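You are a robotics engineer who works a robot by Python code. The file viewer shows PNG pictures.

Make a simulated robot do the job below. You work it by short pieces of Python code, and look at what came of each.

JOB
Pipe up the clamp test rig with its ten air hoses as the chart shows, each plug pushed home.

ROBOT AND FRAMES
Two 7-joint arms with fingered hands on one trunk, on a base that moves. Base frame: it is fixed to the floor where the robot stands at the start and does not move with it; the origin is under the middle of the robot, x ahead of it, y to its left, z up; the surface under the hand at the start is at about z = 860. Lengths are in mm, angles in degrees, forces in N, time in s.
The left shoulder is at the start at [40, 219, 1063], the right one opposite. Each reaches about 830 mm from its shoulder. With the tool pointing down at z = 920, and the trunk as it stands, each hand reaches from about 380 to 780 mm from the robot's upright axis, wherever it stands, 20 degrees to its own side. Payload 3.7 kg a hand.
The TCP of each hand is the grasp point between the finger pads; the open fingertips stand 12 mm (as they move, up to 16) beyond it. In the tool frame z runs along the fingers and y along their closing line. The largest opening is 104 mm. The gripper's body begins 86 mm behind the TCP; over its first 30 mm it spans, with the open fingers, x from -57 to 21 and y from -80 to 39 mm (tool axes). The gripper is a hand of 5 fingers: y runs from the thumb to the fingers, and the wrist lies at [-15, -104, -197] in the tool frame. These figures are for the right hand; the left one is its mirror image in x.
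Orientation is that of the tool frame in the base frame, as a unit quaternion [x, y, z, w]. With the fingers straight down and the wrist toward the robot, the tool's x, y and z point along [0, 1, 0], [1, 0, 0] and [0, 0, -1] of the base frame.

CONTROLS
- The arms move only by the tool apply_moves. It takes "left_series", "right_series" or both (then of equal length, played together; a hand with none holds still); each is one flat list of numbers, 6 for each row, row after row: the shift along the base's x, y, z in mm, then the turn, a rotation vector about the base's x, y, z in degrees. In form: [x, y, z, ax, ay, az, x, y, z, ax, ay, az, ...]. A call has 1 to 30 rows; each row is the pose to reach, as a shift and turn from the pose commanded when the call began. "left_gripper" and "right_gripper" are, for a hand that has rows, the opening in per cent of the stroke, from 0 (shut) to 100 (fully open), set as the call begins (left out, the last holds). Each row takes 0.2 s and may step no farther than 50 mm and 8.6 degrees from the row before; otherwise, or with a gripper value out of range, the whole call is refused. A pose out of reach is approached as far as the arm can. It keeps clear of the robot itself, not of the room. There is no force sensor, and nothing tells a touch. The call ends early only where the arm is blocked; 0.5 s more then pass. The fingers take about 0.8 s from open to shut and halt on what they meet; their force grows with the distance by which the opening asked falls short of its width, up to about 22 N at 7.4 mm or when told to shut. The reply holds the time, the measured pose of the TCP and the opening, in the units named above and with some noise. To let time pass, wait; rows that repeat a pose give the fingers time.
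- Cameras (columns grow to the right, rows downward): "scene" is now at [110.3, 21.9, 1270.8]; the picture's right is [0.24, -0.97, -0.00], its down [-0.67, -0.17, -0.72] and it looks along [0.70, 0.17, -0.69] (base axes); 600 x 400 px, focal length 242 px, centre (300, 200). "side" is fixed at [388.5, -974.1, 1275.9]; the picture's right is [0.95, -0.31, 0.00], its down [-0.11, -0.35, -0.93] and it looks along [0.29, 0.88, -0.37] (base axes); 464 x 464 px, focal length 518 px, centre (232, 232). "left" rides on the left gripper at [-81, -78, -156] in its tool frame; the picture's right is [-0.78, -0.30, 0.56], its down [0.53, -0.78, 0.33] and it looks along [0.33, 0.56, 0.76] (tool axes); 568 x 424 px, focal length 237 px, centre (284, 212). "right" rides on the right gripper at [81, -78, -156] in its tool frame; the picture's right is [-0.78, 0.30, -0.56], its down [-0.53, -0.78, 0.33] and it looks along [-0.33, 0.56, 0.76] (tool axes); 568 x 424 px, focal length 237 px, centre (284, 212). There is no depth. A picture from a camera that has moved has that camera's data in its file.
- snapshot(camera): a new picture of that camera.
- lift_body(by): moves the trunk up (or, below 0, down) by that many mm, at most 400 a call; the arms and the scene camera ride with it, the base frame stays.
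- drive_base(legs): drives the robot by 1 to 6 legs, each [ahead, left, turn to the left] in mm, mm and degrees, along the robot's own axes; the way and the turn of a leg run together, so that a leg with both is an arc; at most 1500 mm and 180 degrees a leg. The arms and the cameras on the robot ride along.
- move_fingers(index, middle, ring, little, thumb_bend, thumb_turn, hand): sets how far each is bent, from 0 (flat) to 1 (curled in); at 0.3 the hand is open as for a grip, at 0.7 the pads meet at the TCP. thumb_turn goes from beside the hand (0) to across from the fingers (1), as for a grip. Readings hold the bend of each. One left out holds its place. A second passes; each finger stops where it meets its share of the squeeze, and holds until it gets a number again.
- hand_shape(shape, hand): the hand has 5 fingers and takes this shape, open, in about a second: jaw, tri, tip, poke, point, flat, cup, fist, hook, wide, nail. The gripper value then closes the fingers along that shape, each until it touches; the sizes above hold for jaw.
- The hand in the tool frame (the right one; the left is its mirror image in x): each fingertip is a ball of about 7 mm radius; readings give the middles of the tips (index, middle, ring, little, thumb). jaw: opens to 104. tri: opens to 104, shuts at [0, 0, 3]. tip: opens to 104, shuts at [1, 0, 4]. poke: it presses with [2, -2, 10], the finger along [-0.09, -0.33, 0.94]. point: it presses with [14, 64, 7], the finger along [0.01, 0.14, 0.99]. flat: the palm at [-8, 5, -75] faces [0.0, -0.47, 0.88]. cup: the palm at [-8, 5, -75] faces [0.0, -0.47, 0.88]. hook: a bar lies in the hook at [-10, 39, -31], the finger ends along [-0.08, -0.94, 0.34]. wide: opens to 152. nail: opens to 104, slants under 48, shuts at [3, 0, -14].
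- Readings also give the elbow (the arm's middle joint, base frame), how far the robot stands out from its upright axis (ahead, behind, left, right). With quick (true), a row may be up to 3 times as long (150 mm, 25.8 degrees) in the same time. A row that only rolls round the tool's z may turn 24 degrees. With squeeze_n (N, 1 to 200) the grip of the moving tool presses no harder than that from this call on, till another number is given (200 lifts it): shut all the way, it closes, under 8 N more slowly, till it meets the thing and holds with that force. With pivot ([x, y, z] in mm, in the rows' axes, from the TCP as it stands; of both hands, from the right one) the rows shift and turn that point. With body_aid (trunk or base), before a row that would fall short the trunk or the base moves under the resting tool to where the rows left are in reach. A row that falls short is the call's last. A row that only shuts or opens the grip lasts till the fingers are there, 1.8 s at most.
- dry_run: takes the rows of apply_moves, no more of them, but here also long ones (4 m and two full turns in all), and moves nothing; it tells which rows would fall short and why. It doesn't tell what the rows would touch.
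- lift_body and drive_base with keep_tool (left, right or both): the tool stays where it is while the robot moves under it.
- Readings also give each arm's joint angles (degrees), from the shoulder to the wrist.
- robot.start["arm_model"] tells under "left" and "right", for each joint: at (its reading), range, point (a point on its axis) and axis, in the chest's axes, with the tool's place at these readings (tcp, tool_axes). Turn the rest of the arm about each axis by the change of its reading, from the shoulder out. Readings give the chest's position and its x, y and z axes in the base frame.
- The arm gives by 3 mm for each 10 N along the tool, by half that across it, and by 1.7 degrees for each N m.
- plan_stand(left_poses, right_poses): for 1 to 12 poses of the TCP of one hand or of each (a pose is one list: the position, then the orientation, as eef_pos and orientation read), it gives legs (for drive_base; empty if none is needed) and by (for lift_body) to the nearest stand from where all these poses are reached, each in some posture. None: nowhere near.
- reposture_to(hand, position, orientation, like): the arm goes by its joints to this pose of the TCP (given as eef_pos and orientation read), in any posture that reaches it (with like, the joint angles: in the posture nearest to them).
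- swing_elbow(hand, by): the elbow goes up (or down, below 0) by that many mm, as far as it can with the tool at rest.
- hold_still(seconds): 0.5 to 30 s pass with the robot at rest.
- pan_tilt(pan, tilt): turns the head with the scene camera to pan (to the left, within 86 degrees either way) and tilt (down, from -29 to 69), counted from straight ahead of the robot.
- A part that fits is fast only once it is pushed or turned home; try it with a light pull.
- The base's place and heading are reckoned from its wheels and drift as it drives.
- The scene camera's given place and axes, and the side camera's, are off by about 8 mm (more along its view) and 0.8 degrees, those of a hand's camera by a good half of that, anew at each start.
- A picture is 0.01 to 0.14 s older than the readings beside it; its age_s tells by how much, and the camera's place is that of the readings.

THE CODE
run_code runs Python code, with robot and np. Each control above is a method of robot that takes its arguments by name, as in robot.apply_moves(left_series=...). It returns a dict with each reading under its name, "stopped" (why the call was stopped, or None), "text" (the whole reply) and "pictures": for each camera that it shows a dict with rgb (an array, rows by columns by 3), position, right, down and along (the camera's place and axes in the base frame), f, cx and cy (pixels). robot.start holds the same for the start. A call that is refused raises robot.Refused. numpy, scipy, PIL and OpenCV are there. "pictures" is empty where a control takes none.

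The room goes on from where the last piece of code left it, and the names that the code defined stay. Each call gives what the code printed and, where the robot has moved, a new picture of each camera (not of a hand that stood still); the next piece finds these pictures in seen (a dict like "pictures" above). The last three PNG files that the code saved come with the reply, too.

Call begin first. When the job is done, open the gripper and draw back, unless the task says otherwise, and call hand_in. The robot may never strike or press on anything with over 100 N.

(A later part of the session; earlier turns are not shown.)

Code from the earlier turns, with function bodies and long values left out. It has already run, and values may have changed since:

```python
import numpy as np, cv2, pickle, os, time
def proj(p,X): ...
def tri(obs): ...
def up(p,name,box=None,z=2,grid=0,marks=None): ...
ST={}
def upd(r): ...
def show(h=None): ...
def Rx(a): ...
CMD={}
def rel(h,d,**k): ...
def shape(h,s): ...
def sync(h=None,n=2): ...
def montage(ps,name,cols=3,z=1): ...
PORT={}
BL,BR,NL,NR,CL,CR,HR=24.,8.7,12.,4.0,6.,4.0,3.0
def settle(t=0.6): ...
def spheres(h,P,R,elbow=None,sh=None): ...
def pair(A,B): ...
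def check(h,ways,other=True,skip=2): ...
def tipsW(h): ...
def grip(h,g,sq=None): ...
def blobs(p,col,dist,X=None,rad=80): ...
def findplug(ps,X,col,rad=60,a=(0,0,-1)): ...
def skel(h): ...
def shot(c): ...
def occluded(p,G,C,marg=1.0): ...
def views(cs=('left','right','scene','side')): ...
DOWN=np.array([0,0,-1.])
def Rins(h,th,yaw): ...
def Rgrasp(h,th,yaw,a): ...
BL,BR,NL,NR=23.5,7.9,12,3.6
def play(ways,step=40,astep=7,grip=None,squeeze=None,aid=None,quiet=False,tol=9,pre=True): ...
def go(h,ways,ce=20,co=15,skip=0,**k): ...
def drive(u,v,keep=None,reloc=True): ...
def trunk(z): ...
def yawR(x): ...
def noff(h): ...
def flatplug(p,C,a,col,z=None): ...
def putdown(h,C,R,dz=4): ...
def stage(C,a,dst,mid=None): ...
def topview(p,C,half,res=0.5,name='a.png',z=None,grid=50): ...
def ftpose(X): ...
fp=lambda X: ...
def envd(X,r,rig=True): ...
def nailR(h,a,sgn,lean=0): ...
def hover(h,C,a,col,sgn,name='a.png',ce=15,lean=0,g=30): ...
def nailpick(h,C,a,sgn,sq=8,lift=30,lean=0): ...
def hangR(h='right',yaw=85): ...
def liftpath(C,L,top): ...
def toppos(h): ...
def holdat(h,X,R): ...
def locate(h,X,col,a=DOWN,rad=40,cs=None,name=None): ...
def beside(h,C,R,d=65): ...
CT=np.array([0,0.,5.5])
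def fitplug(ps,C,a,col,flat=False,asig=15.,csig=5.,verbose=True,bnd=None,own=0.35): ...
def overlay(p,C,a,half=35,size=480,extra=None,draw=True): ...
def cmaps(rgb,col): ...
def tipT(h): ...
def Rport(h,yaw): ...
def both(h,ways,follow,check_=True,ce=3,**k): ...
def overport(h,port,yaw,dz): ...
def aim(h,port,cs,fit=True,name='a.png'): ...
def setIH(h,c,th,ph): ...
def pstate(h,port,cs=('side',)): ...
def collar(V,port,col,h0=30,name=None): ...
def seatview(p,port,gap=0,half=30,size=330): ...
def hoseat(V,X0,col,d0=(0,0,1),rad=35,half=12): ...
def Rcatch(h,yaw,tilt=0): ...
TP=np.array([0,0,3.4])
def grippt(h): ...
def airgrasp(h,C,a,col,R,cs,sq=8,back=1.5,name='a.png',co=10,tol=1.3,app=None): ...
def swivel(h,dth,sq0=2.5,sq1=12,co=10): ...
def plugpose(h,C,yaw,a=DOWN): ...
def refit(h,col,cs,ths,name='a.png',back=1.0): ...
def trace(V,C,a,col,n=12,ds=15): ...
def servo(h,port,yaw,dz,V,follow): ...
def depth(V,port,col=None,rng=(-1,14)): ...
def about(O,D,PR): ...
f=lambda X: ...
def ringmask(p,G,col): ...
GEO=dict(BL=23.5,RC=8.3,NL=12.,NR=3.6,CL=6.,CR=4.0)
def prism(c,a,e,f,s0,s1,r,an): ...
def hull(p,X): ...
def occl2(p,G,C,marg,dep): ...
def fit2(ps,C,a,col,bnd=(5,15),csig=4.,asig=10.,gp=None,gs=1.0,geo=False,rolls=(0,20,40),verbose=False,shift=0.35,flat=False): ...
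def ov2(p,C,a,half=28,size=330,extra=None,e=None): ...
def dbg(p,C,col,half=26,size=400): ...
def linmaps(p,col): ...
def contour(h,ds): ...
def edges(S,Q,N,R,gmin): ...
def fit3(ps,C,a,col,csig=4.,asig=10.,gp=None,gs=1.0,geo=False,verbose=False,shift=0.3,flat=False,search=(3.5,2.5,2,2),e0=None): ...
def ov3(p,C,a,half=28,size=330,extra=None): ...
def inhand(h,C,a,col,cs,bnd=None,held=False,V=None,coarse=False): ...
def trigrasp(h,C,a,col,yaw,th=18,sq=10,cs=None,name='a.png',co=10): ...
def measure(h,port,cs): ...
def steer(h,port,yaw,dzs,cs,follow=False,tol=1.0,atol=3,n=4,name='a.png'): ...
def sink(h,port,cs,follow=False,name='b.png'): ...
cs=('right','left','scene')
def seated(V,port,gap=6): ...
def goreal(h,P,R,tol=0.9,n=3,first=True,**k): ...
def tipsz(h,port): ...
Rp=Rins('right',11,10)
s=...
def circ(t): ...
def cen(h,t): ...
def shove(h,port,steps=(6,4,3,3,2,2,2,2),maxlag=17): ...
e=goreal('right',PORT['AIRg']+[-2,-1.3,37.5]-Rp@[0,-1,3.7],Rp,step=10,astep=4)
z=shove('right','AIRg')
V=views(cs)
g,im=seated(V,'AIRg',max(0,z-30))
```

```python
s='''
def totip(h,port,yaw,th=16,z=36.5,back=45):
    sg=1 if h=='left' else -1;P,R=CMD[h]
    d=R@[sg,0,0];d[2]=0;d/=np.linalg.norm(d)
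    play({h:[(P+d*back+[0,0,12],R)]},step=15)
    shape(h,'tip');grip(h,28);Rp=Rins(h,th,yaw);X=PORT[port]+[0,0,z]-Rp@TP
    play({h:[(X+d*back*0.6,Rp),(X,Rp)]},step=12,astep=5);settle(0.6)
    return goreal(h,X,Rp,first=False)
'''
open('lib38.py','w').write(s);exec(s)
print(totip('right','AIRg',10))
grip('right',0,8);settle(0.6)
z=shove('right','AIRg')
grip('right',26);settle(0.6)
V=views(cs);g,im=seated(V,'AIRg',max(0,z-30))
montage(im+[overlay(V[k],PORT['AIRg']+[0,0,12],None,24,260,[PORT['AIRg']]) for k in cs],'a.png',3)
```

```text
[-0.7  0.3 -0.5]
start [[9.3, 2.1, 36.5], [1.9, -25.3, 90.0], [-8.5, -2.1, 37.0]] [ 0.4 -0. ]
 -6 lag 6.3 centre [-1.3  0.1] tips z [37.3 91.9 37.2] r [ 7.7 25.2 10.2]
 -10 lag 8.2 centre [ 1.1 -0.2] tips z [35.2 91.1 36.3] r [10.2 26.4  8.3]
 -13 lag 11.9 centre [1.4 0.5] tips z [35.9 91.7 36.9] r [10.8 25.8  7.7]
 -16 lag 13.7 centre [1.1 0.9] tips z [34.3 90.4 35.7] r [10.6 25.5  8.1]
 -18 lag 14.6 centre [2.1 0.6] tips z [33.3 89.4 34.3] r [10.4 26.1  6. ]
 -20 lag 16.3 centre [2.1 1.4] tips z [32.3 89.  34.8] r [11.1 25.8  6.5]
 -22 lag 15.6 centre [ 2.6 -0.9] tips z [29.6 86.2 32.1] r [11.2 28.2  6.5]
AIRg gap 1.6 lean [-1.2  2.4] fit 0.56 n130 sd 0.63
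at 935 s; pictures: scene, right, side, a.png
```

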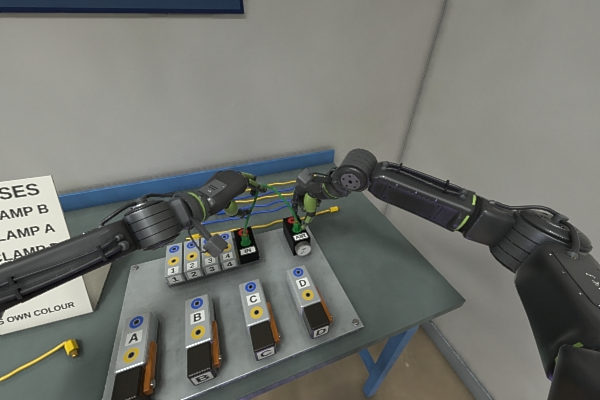

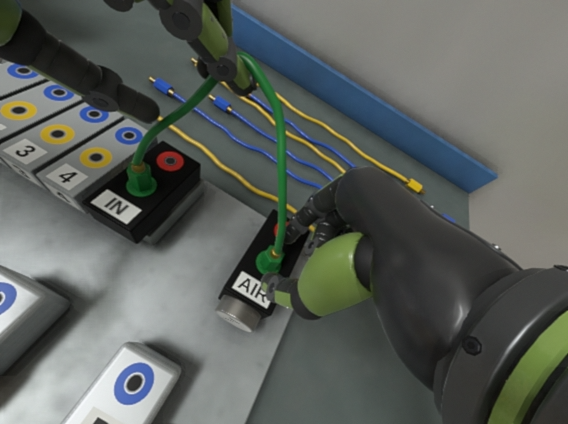

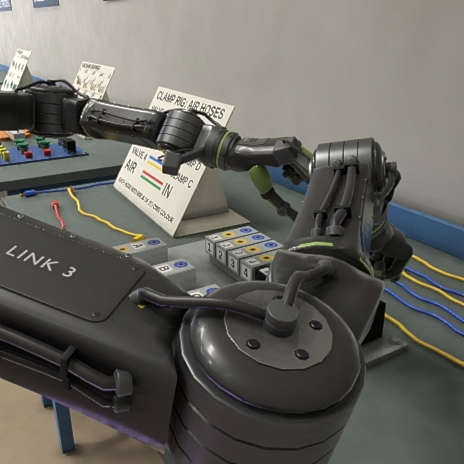

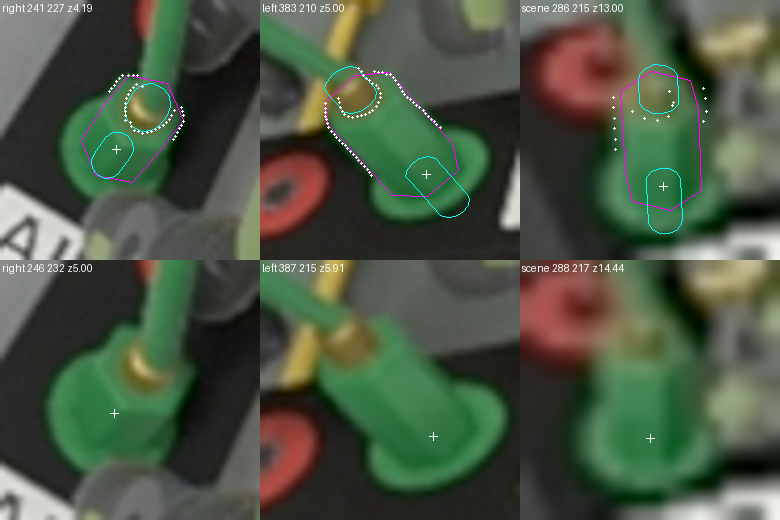

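```python
P,R=CMD['right']
play({'right':[(P+[5,-45,15],R),(P+[-10,-110,70],R)]},step=20)
sync('left',1)
shape('left','cup');settle(0.5)
print(ST['left_fingertips']);p1=shot('right')
P,R=CMD['left'];rel('left',-R[:,2]*15+[0,0,8],step=6);settle(0.5);p2=shot('right')
montage([p1,p2],'a.png',2)
```

```text
[[-14.2, 66.5, -0.1], [10.4, 108.5, -21.8], [38.6, 100.2, -28.1], [63.8, 75.6, -38.1], [-54.6, 41.9, -36.1]]
at 941 s; pictures: scene, right, left, side, a.png
```

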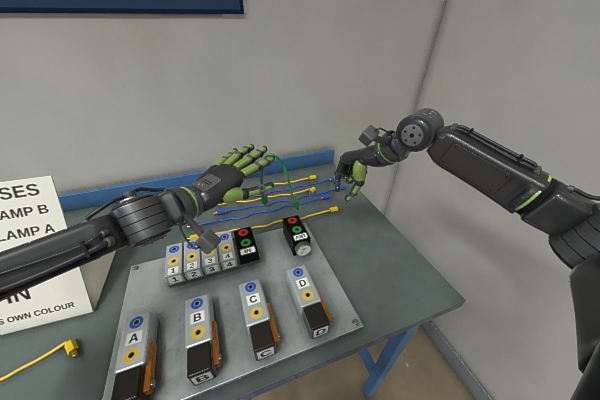

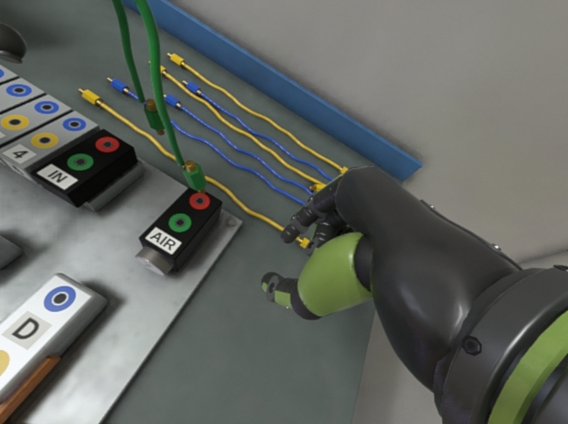

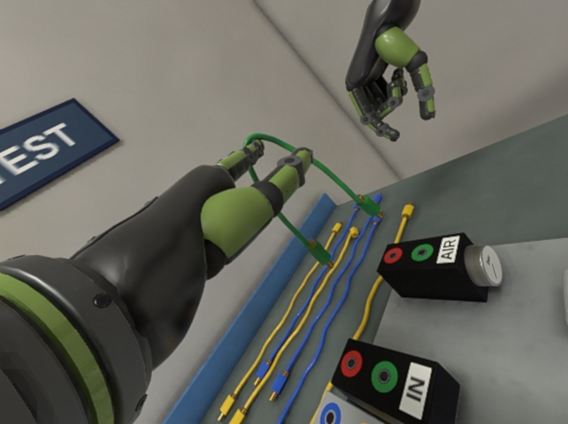

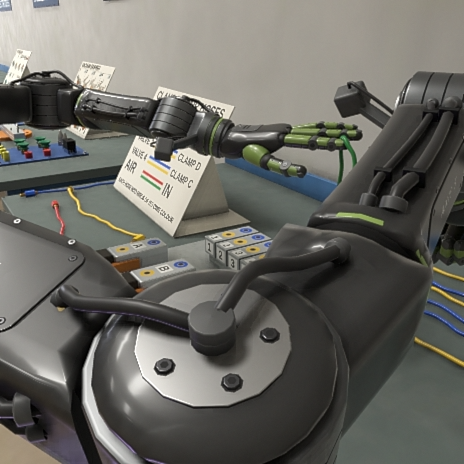

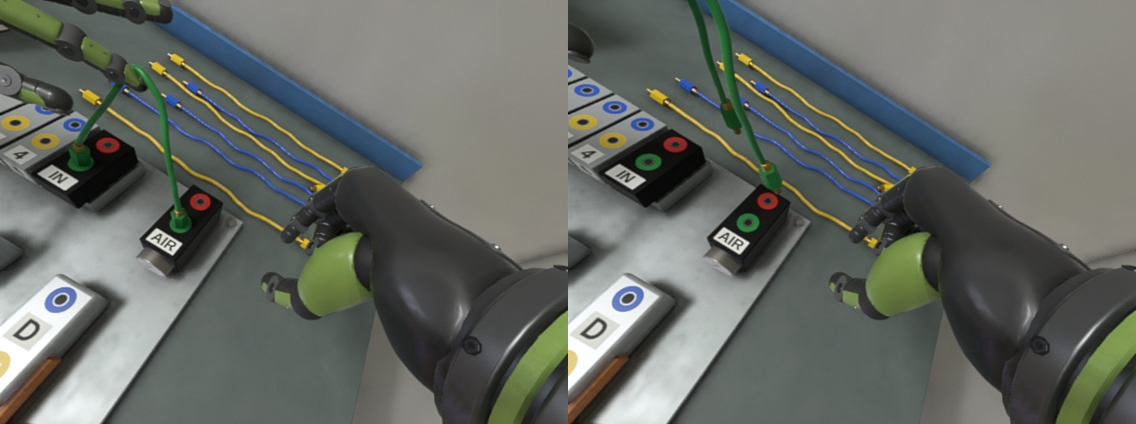

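```python
shape('right','tri');grip('right',40);settle(1.0)
V=views(('right','left','scene','side'));print([V[k]['nring'] for k in V]);show();print(tipsW('left'))
for k in('right','left','scene'): print(k,[np.round(b[:2]).tolist() for b in blobs(V[k],'g',{'right':260,'left':260,'scene':640}[k])])
up(V['right'],'a.png',(0,0,400,300),z=2.5,grid=20);up(V['left'],'b.png',(150,80,520,400),z=2.5,grid=20);up(V['scene'],'c.png',(190,120,350,270),z=5,grid=10)
```

```text
[9, 4, 17, 8]
left T [ 606.1 -465.3 1045.6] z [0.46, -0.46, -0.76] y [0.44, -0.63, 0.64] open 58.0 q [83.6, 29.5, -88.8, 96.8, 30.8, -20.0, 50.2] elb [ 343.   -40.7 1140.9]
right T [ 586.1 -692.7 1024.1] z [-0.04, 0.27, -0.96] y [0.99, 0.16, 0.01] open 41.2 q [72.8, 63.0, -59.8, 93.3, 83.4, -65.0, 24.3] elb [ 230.3 -893.7 1136.3]
[[ 621.3 -526.7 1129.7]
 [ 651.7 -517.3 1132.6]
 [ 667.  -491.6 1134.6]
 [ 671.3 -455.7 1128.7]
 [ 565.7 -509.4 1095.2]]
right [[76.0, 40.0], [177.0, 117.0], [109.0, 171.0]]
left [[381.0, 242.0], [318.0, 240.0], [384.0, 388.0]]
scene [[270.0, 157.0], [272.0, 194.0], [278.0, 218.0], [297.0, 230.0], [246.0, 243.0]]
at 949 s; pictures: scene, right, side, a.png, b.png, c.png
```

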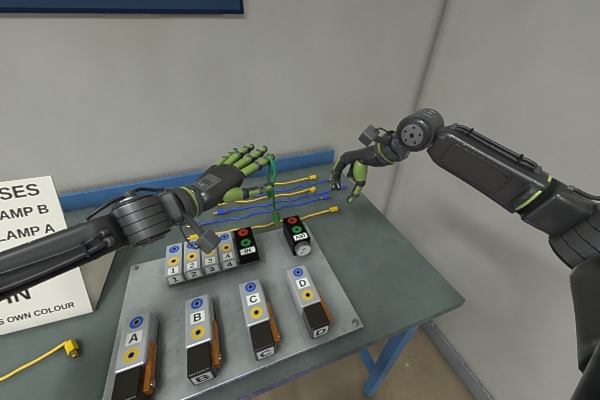

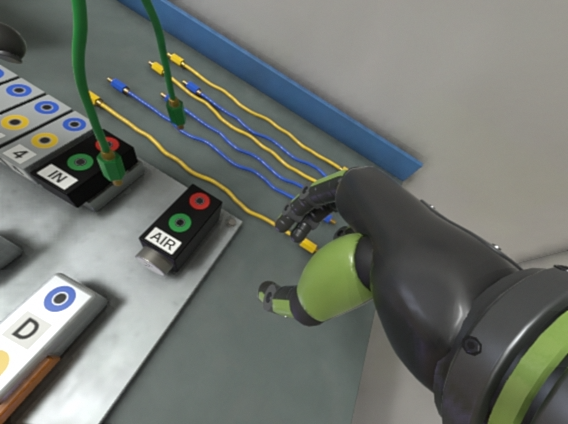

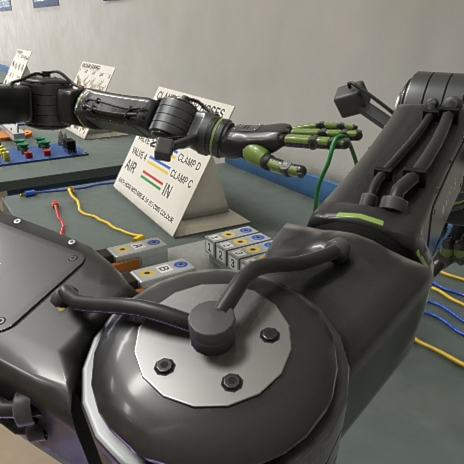

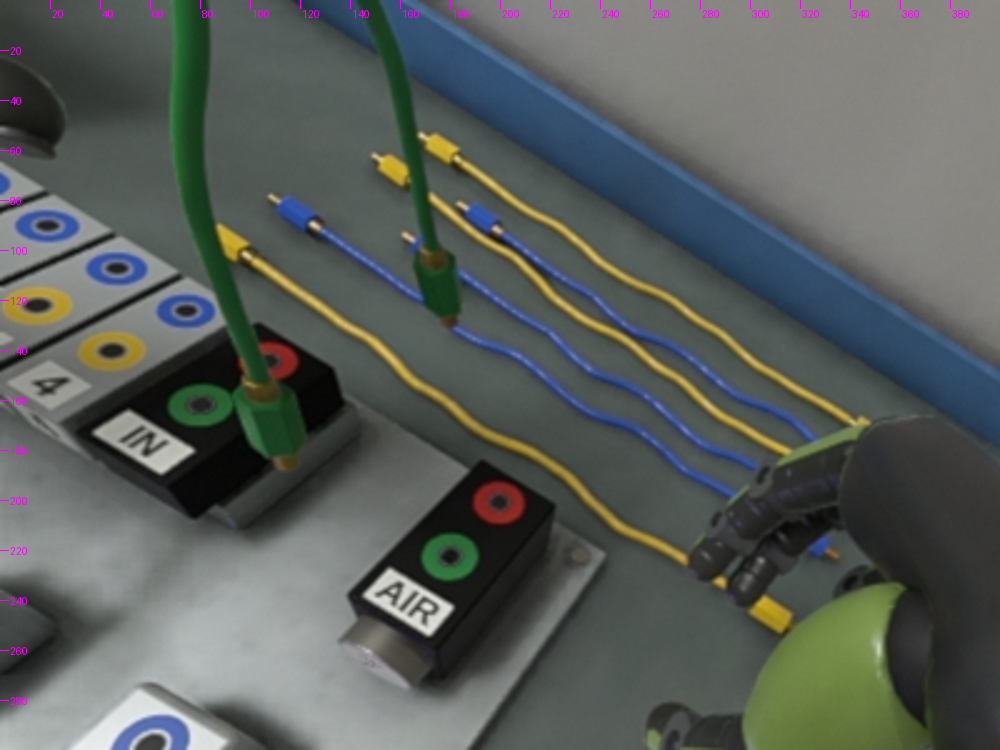

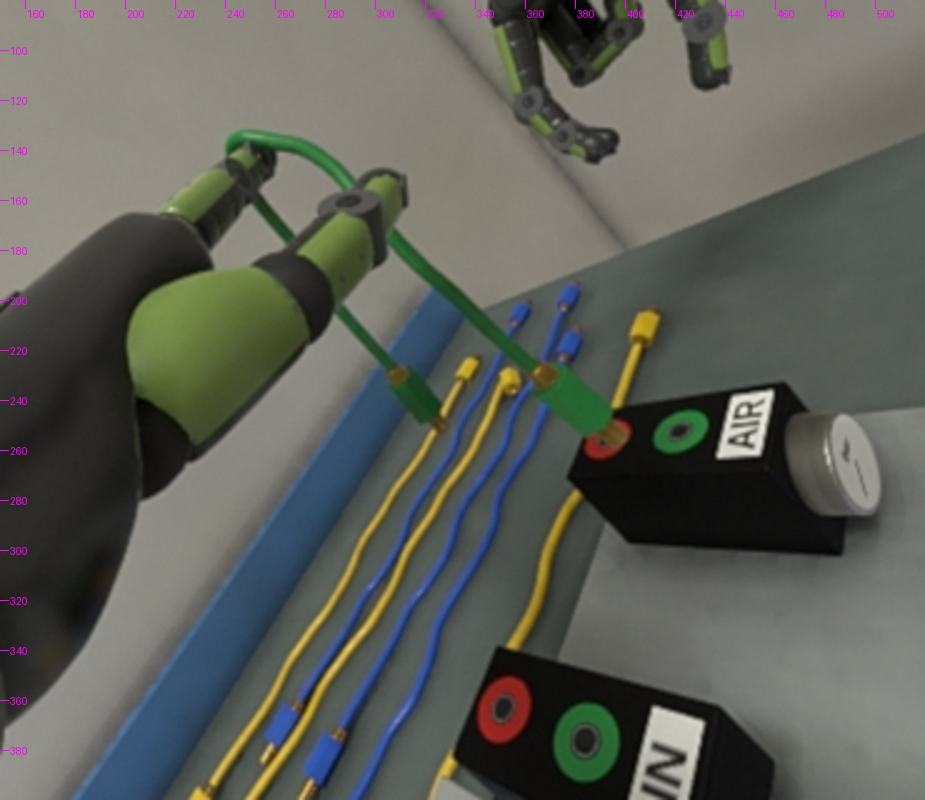

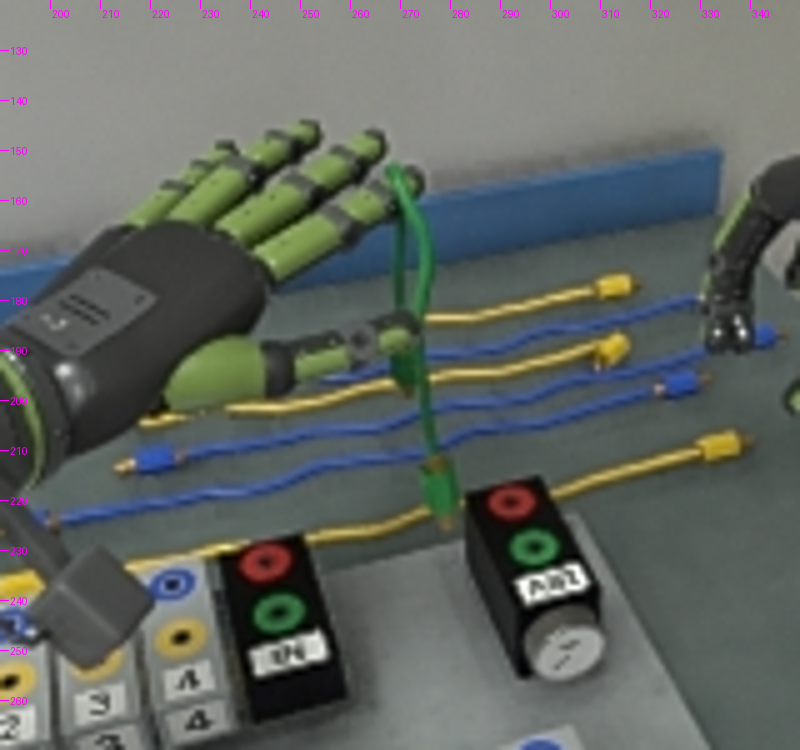

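```python
settle(2);V=views(('right','left','scene','side'));ims=[];PL=[]
for X in (tri([(V['right'],109,171),(V['left'],381,242)])[0],tri([(V['right'],177,117),(V['left'],318,240)])[0]):
    ps=[V['right'],V['left']]
    C,a=findplug(ps,X,'g',25);C,a=fit3(ps,C,a,'g',verbose=True,geo=True);print(np.round(LAST['geo'],2));PL.append((C,a));ims+=[ov3(p,C,a,28,260) for p in ps]
montage(ims,'a.png',4)
s='''
def trace(V,C,a,col,n=12,ds=14):
    import io,contextlib
    X=C-a*(BL/2+CL+4);d=-a;out=[]
    for k in range(n):
        try:
            with contextlib.redirect_stdout(io.StringIO()): X,d,_=hoseat(V,X+d*ds,col,d,8,7)
        except ValueError: break
        out.append((X,d))
    return out
'''
open('lib39.py','w').write(s);exec(s)
tr=trace(V,*PL[0],'g',n=14)
for X,d in tr: print(X,np.round(d,2).tolist())
montage([up(V['left'],None,(200,100,440,300),2.5,marks=[proj(V['left'],X) for X,d in tr]),up(V['side'],None,(280,110,400,210),5,marks=[proj(V['side'],X) for X,d in tr])],'b.png',2)
```

```text
blob [ 580.8 -519.7  985.1] err 1.7 ['right', 'left']
plug [ 581.5 -518.8  988.3] [-0.117, -0.002, -0.993] rms 0.263
plug [ 581.3 -519.   988. ] [-0.1, -0.023, -0.995] cost 0.51 n 238/12 shift [-0.1  0.6 -0.5  0.1] sd [0.2 0.2 0.3 0.4 0.4]
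[25.1  8.7 10.8  3.8  5.3  4.6]
blob [ 663.5 -523.3  999.4] err 1.6 ['right', 'left']
plug [ 662.9 -522.4 1003.8] [0.18, 0.033, -0.983] rms 0.209
plug [ 662.9 -522.5 1003.6] [0.157, 0.015, -0.987] cost 0.34 n 209/9 shift [-0.   0.1 -0.1 -0. ] sd [0.3 0.2 0.4 0.5 0.4]
[23.9  7.9 13.3  3.1  3.   4.8]
[ 583.9 -518.1 1023.7] [-0.05, 0.02, 1.0]
[ 585.2 -517.8 1037.7] [0.24, 0.02, 0.97]
[ 585.7 -516.5 1052. ] [0.09, 0.02, 1.0]
[ 587.  -516.2 1066. ] [-0.06, 0.02, 1.0]
[ 589.2 -519.9 1080.2] [0.09, -0.26, 0.96]
[ 593.5 -522.6 1093.6] [0.23, -0.4, 0.89]
[ 595.8 -526.7 1107. ] [0.22, -0.09, 0.97]
[ 600.8 -526.9 1120.2] [0.47, 0.19, 0.86]
[ 609.  -523.6 1131.2] [0.76, 0.01, 0.65]
at 955 s; pictures: scene, side, a.png, b.png
```

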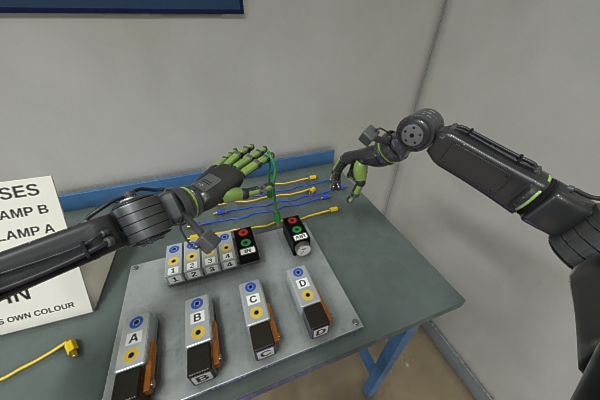

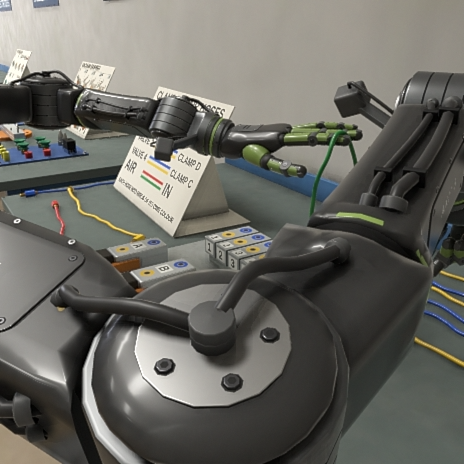

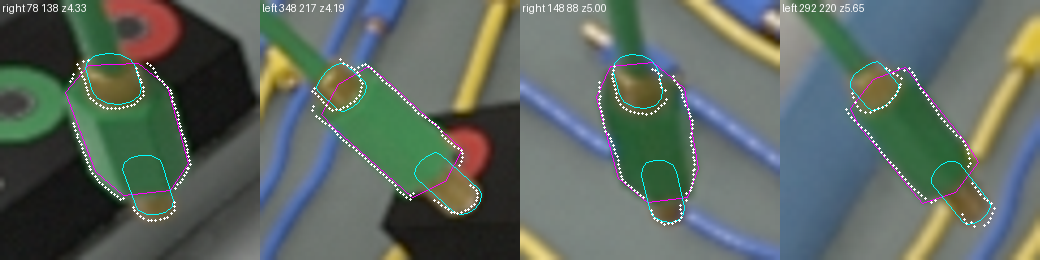

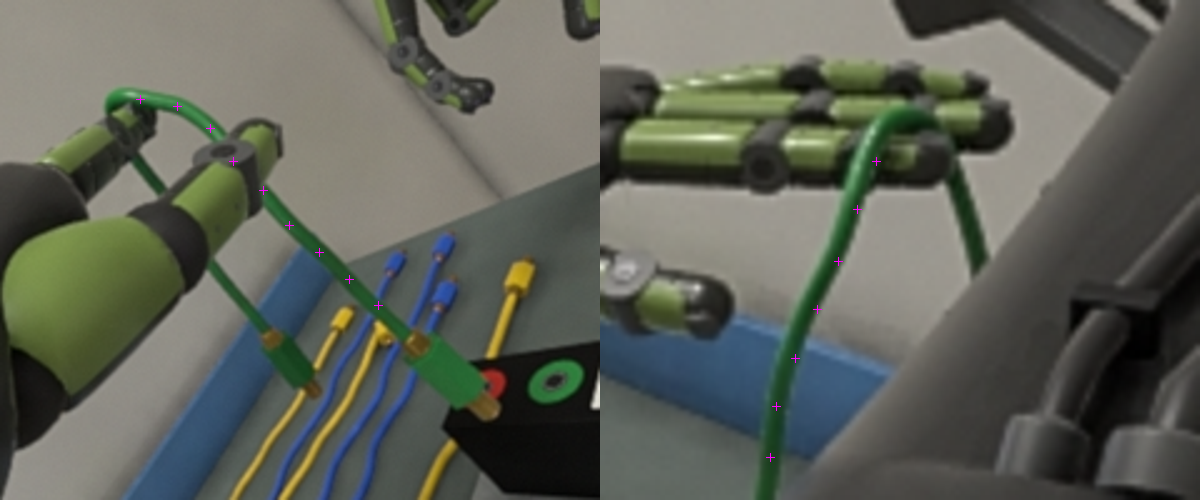

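```python
GEO.update(BL=24.2,RC=8.4,NL=11.8,NR=3.5,CL=5.,CR=4.6)
s='''
def about(O,D,PR): return (O+D@(PR[0]-O),D@PR[1])
def locate(h,X,col,a=DOWN,rad=40,cs=None,name=None):
    cs=cs or (h,'scene','side');V=views(cs);X=np.asarray(X,float)
    ps=[p for p in V.values() if not occluded(p,proj(p,X)[None],X,2)[0] and 0<proj(p,X)[0]<2*p['cx'] and 0<proj(p,X)[1]<2*p['cy']]
    C,a=findplug(ps,X,col,rad,a);C,a=fit3(ps,C,a,col)
    print('at',C,'axis',np.round(a,2).tolist(),'tilt %.0f'%np.degrees(np.arccos(-a[2])),'fit %.2f n%d'%(LAST['cost'],LAST['ne']),[p['cam'] for p in ps])
    ims=[ov3(p,C,a,35,260) for p in ps]
    if name: montage(ims,name,4)
    return C,a,V,ims
'''
open('lib40.py','w').write(s);exec(s)
sync('left',1);F=tipsW('left')[0]
w=about(F,Rx(-10),CMD['left']);w=(w[0]+[19,-58,-24],w[1])
check('left',[w]);go('left',w,step=6,astep=1.5)
upd(robot.move_fingers(hand='left',thumb_turn=1.0,thumb_bend=0.45));settle(3);print(tipsW('left'))
C,a,V,ims=locate('right',PORT['AIRg']+[0,0,47],'g',PL[0][1],25,('right','left','scene'),'a.png')
for yaw in(-10,10,30):
    R=Rgrasp('right',20,yaw,a);check('right',[beside('right',C,R,60),(C-R@CT,R)],skip=2)
    S=skel('left');print(yaw,pair(spheres('right',C-R@CT,R),(S[:,:3],S[:,3])))
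```

```text
left ikerr 0.0 env (89.6, 'valves', 6) other (128.1, (0, 2)) q [ 66.9  15.9 -76.1  82.7  15.7 -14.4  52.7] elb [ 348.3 -111.3 1056. ]
[[ 640.5 -584.9 1105.5]
 [ 671.  -575.6 1107.6]
 [ 686.4 -550.  1105. ]
 [ 690.8 -515.7 1092.9]
 [ 541.6 -563.9 1020.8]]
blob [ 598.9 -579.4  963.3] err 1.6 ['right', 'left']
plug [ 599.9 -578.3  967.1] [-0.171, 0.011, -0.985] rms 0.213
at [ 600.5 -579.   966.5] axis [-0.11, -0.05, -0.99] tilt 7 fit 0.34 n179 ['right', 'left']
right ikerr 0.0 env (59.2, 'air', 2) other (25.7, (3, 0)) q [ 73.3  46.5 -67.8  97.3  59.3 -73.   66.1] elb [ 299.  -836.7 1113.1]
-10 (10.6, (6, 143))
right ikerr 0.0 env (55.7, 'air', 2) other (14.6, (3, 0)) q [ 72.9  46.7 -65.7  88.7  75.7 -66.6  36.9] elb [ 297.9 -837.6 1112.3]
10 (18.1, (13, 15))
right ikerr 0.0 env (50.4, 'air', 2) other (2.7, (3, 0)) q [ 73.5  42.6 -63.7  75.7  91.8 -70.    6.4] elb [ 312.5 -820.6 1110.8]
30 (12.3, (13, 0))
at 967 s; pictures: scene, left, side, a.png
```

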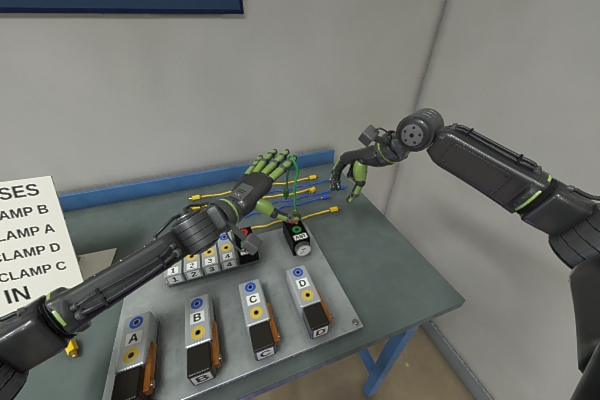

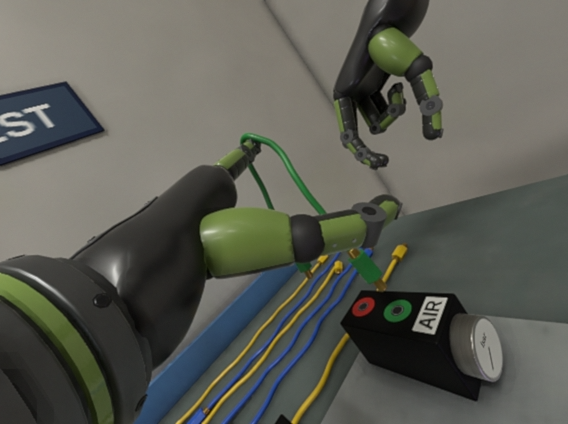

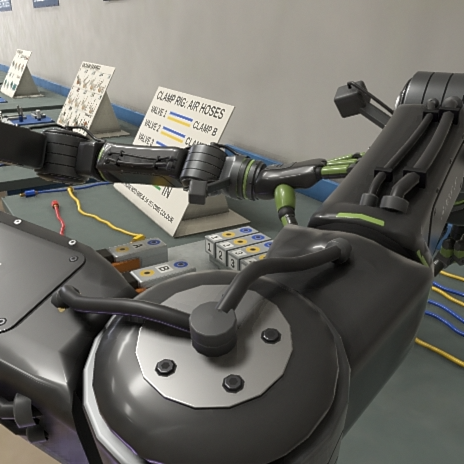

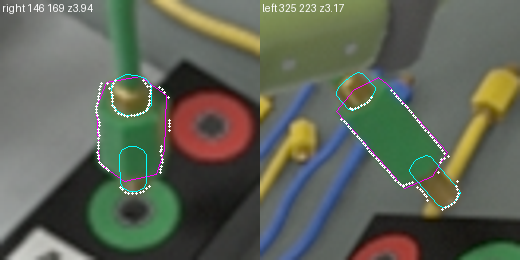

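```python
upd(robot.move_fingers(hand='left',thumb_turn=1.0,thumb_bend=1.0));settle(1.5);print(tipsW('left')[4])
R=Rgrasp('right',20,0,a)
go('right',[beside('right',C,R,60)],ce=10,co=10,grip=40);settle(0.5)
C,a,V,ims=locate('right',C,'g',a,25,('right','left','scene'),'b.png')
```

```text
[ 589.8 -564.2 1063.6]
blob [ 597.6 -577.9  965.4] err 2.2 ['right', 'left', 'scene']
plug [ 598.9 -577.2  968.1] [-0.161, -0.014, -0.987] rms 0.2
at [ 599.5 -577.8  967.9] axis [-0.09, -0.06, -0.99] tilt 6 fit 0.37 n232 ['right', 'left', 'scene']
at 972 s; pictures: scene, right, left, side, b.png
```

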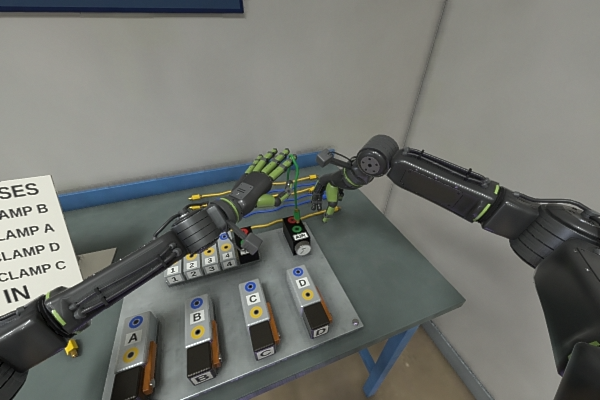

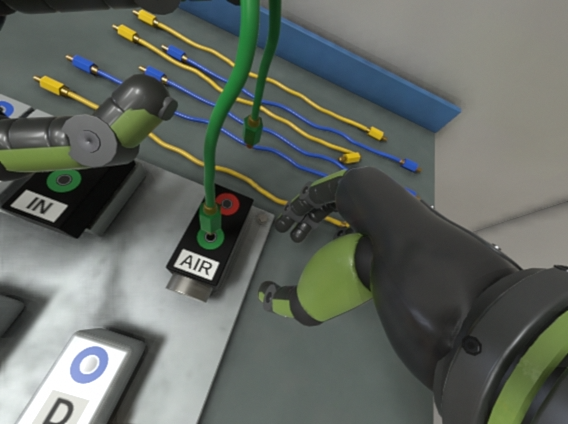

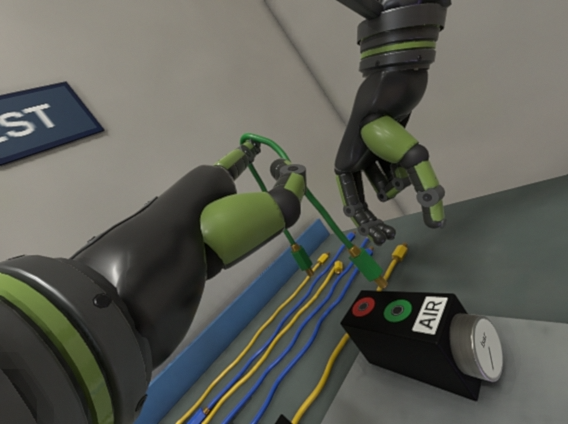

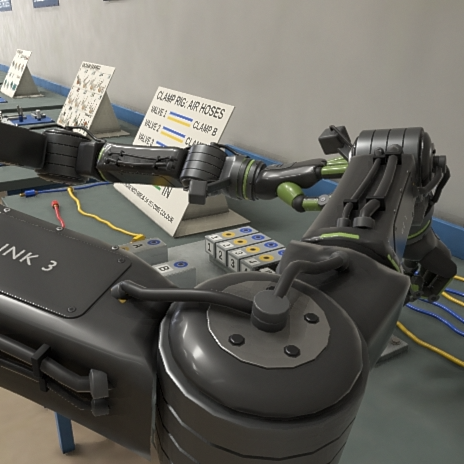

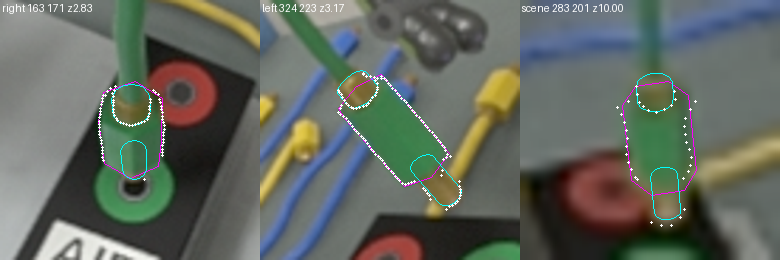

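```python
for tn,bd in((1.0,0.45),(1.0,0.0)):
    upd(robot.move_fingers(hand='left',thumb_turn=tn,thumb_bend=bd));settle(0.5);print(tn,bd,tipsW('left')[4],ST['left_fingertips'][4])
settle(1)
C,a,V,ims=locate('right',C,'g',a,25,('right','left','scene'),'b.png')
```

```text
1.0 0.45 [ 559.3 -569.3 1036.8] [-70.8, 4.2, -28.5]
1.0 0.0 [ 517.7 -540.2  994.7] [-83.9, -60.1, -36.1]
blob [ 597.5 -577.7  965.6] err 2.1 ['right', 'left', 'scene']
plug [ 599.1 -577.8  967.1] [-0.181, -0.17, -0.969] rms 0.213
at [ 600.  -577.5  966.1] axis [-0.09, -0.07, -0.99] tilt 7 fit 0.39 n214 ['right', 'left', 'scene']
at 976 s; pictures: scene, left, side, b.png
```

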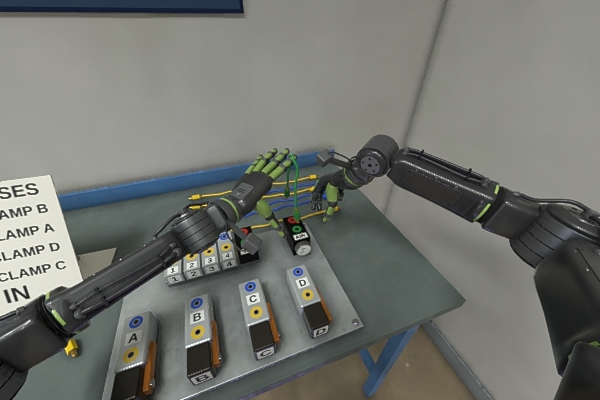

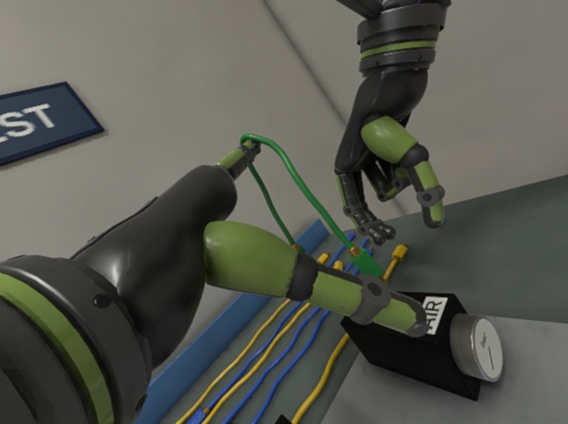

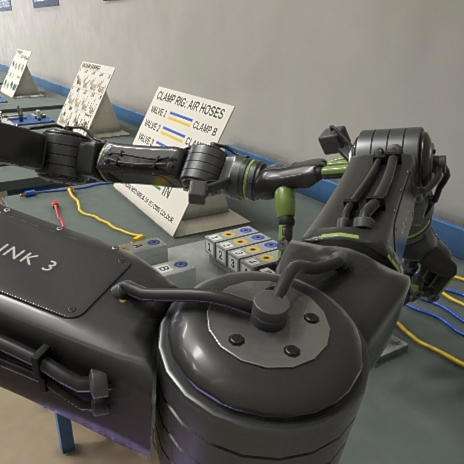

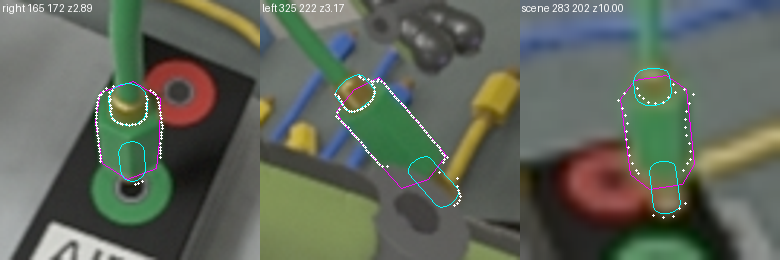

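```python
upd(robot.move_fingers(hand='left',thumb_bend=1.0));settle(1)
C,a=trigrasp('right',C,a,'g',0,th=21,cs=cs,name='c.png',co=5)
both('right',[overport('right','AIRg',0,10)],True,check_=False,step=10,astep=4);settle(0.6)
e,V=steer('right','AIRg',0,[3],cs)
```

```text
right c [ 1.5 -1.5  4.8] th 18.3 ph -2.7 open 41.5 tips y [ 27.1  27.3 -28.5] rings [2, 2, 13] fit 0.38 n222 sd [0.8 0.6]
right c [-2.  -0.3  4.3] th 18.3 ph -2.0 open 41.5 tips y [ 27.1  27.3 -28.5] rings [2, 2, 13] fit 0.35 n216 sd [0.7 0.6]
right c [ 1.7 -0.6  6.6] th 19.1 ph -0.8 open 41.5 tips y [ 27.1  27.3 -28.5] rings [2, 2, 13] fit 0.38 n224 sd [0.6 0.5]
right c [-0.9 -0.7  4.4] th 19.2 ph -0.9 open 41.5 tips y [ 27.1  27.3 -28.5] rings [2, 2, 13] fit 0.35 n203 sd [0.6 0.5]
right c [-1.5 -1.2  4.1] th 12.8 ph -3.5 open 7.0 tips y [  9.2   9.9 -13.2] rings [2, 2, 13] fit 0.49 n96 sd [1.1 0.9]
tip-port [ 2.   1.8 10.9] tilt 1.3 c [-0.7 -0.2  3.9] th 12 ph -5 fit 0.45 n150 lag [1.8 0.6 0.4] [2, 2, 11]
tip-port [-0.6 -1.2  5.6] tilt 4.9 c [-1.2  0.7  2.3] th 12 ph -8 fit 0.36 n145 lag [ 1.6 -0.2  1. ] [2, 2, 11]
tip-port [-0.3  1.9  5.3] tilt 3.1 c [-0.1  1.2 -0.8] th 10 ph -10 fit 0.35 n143 lag [1.9 0.6 0.7] [4, 1, 11]
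tip-port [-0.1 -1.2  5.4] tilt 2.8 c [ 0.   2.1 -2.1] th 9 ph -8 fit 0.42 n144 lag [ 1.6 -1.   1.1] [5, 2, 11]
tip-port [-0.3 -0.1  5.1] tilt 3.5 c [ 1.2 -0.5 -2.3] th 8 ph -9 fit 0.42 n146 lag [ 2.8 -1.8  1.4] [5, 1, 10]
at 1010 s; pictures: scene, right, left, side, c.png, a.png
```

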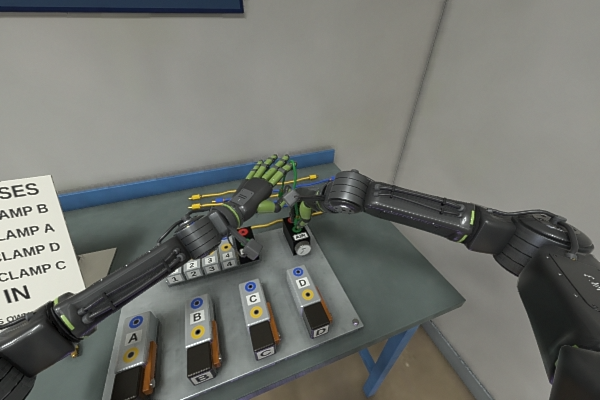

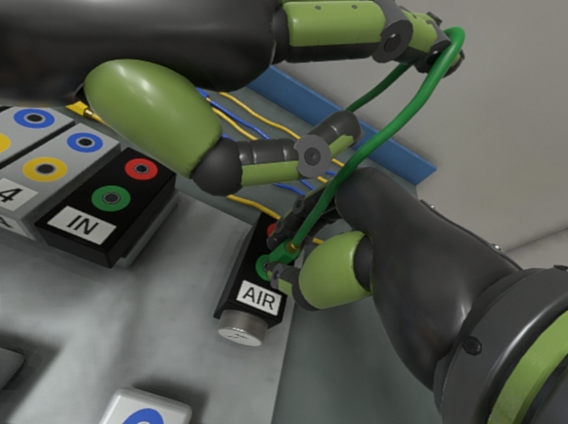

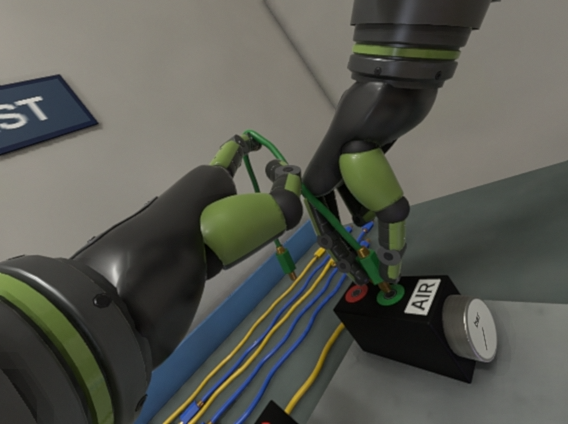

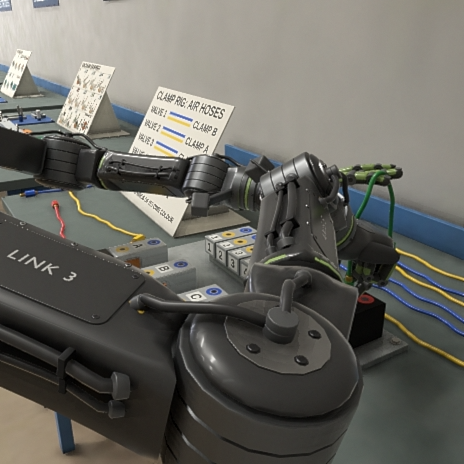

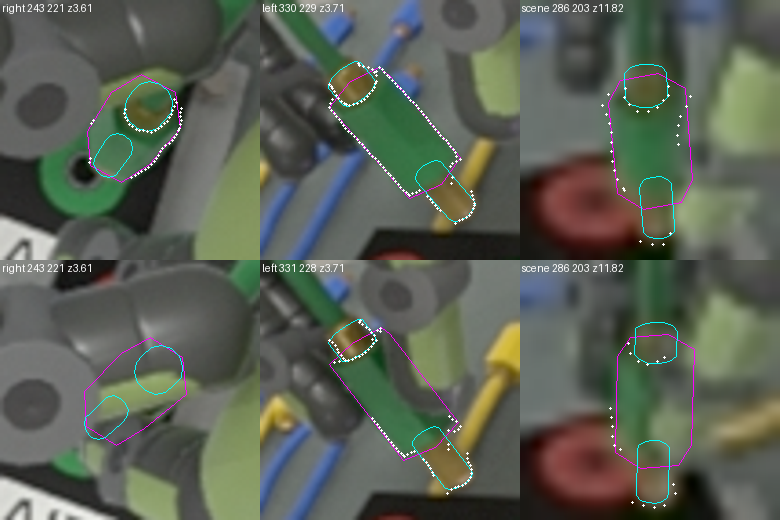

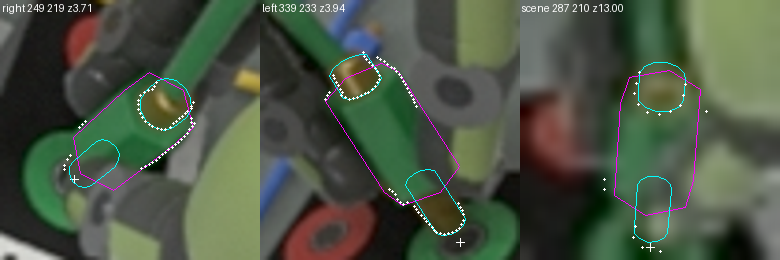

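```python
rel('right',[0,0,6],step=4)
rel('left',[-2,8,-6],step=4);settle(0.5);p1=shot('right')
rel('left',[-5,20,-4],step=5);settle(0.5);p2=shot('right');p3=shot('side')
montage([p1,p2,up(p3,None,(300,130,442,236),4)],'a.png',3)
```

```text
at 1019 s; pictures: scene, right, left, side, a.png
```

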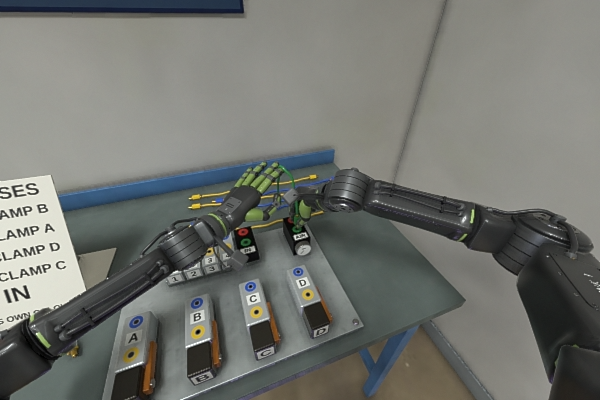

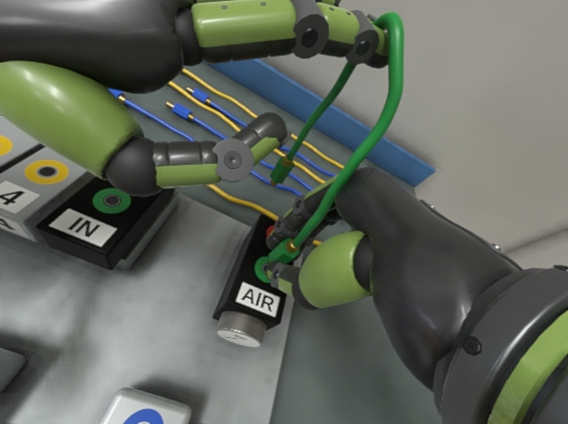

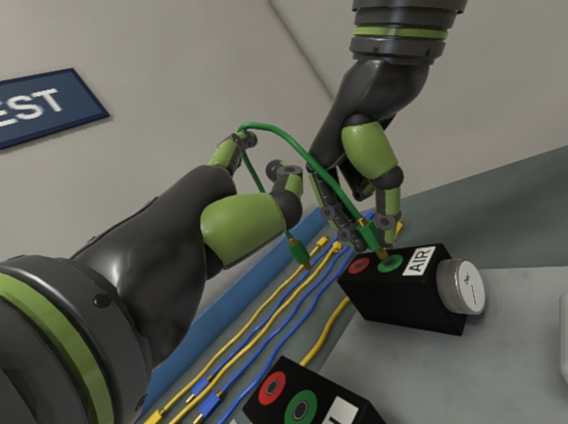

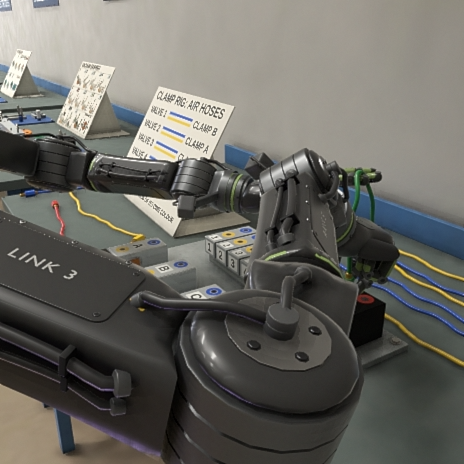

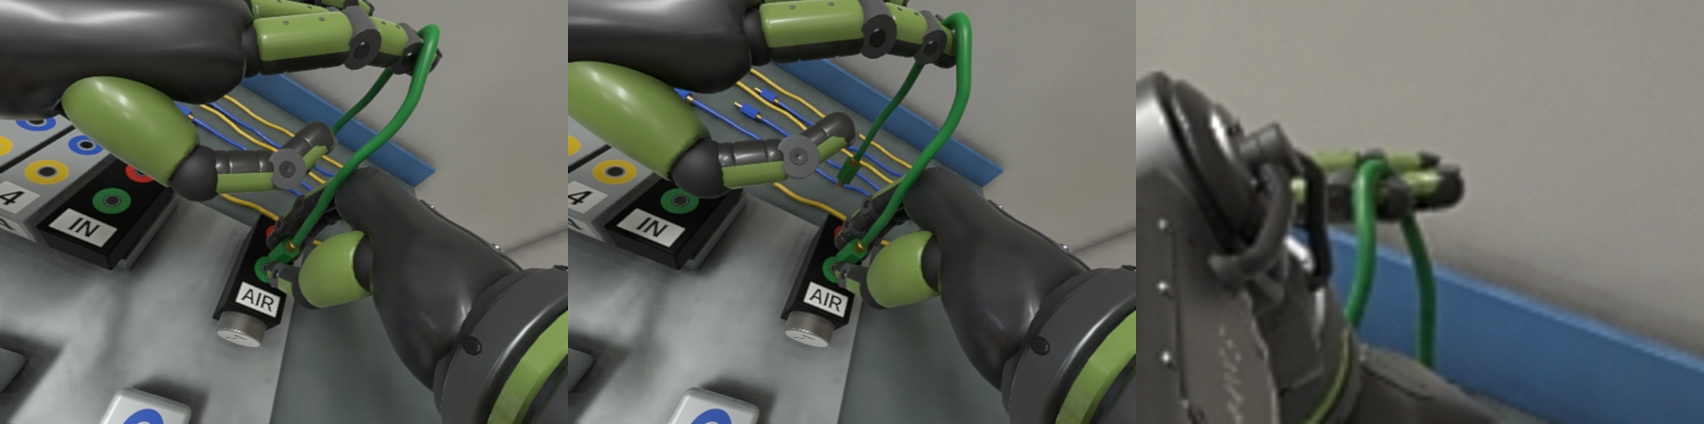

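```python
rel('left',[0,0,-6],step=4)
e,V=steer('right','AIRg',0,[3],cs,atol=4)
if np.linalg.norm(e[:2])<1.3 and e[2]<4.5: e=sink('right','AIRg',cs,follow=True)
```

```text
tip-port [0.7 1.2 8.2] tilt 3.8 c [ 1.4  1.4 -1.9] th 8 ph -8 fit 0.42 n153 lag [ 2.3 -1.4 -0.5] [1, 3, 11]
tip-port [-0.3 -0.8  3.8] tilt 1.2 c [ 2.3  0.8 -2. ] th 9 ph -8 fit 0.40 n161 lag [ 2.  -2.1 -0.8] [2, 3, 10]
 cmd -3.5 tip [-0.8  2.7 -2.3] lag 1.2
 cmd -6.5 tip [-0.8  2.7 -3.3] lag 3.2
tip-port [-0.2  1.1 -2.9] tilt 0.2 c [-0.1  1.3 -3. ] th 8 ph -9 fit 0.33 n116 lag [1.2 0.6 2.8] [2, 2, 10]
at 1033 s; pictures: scene, right, left, side, a.png, b.png
```

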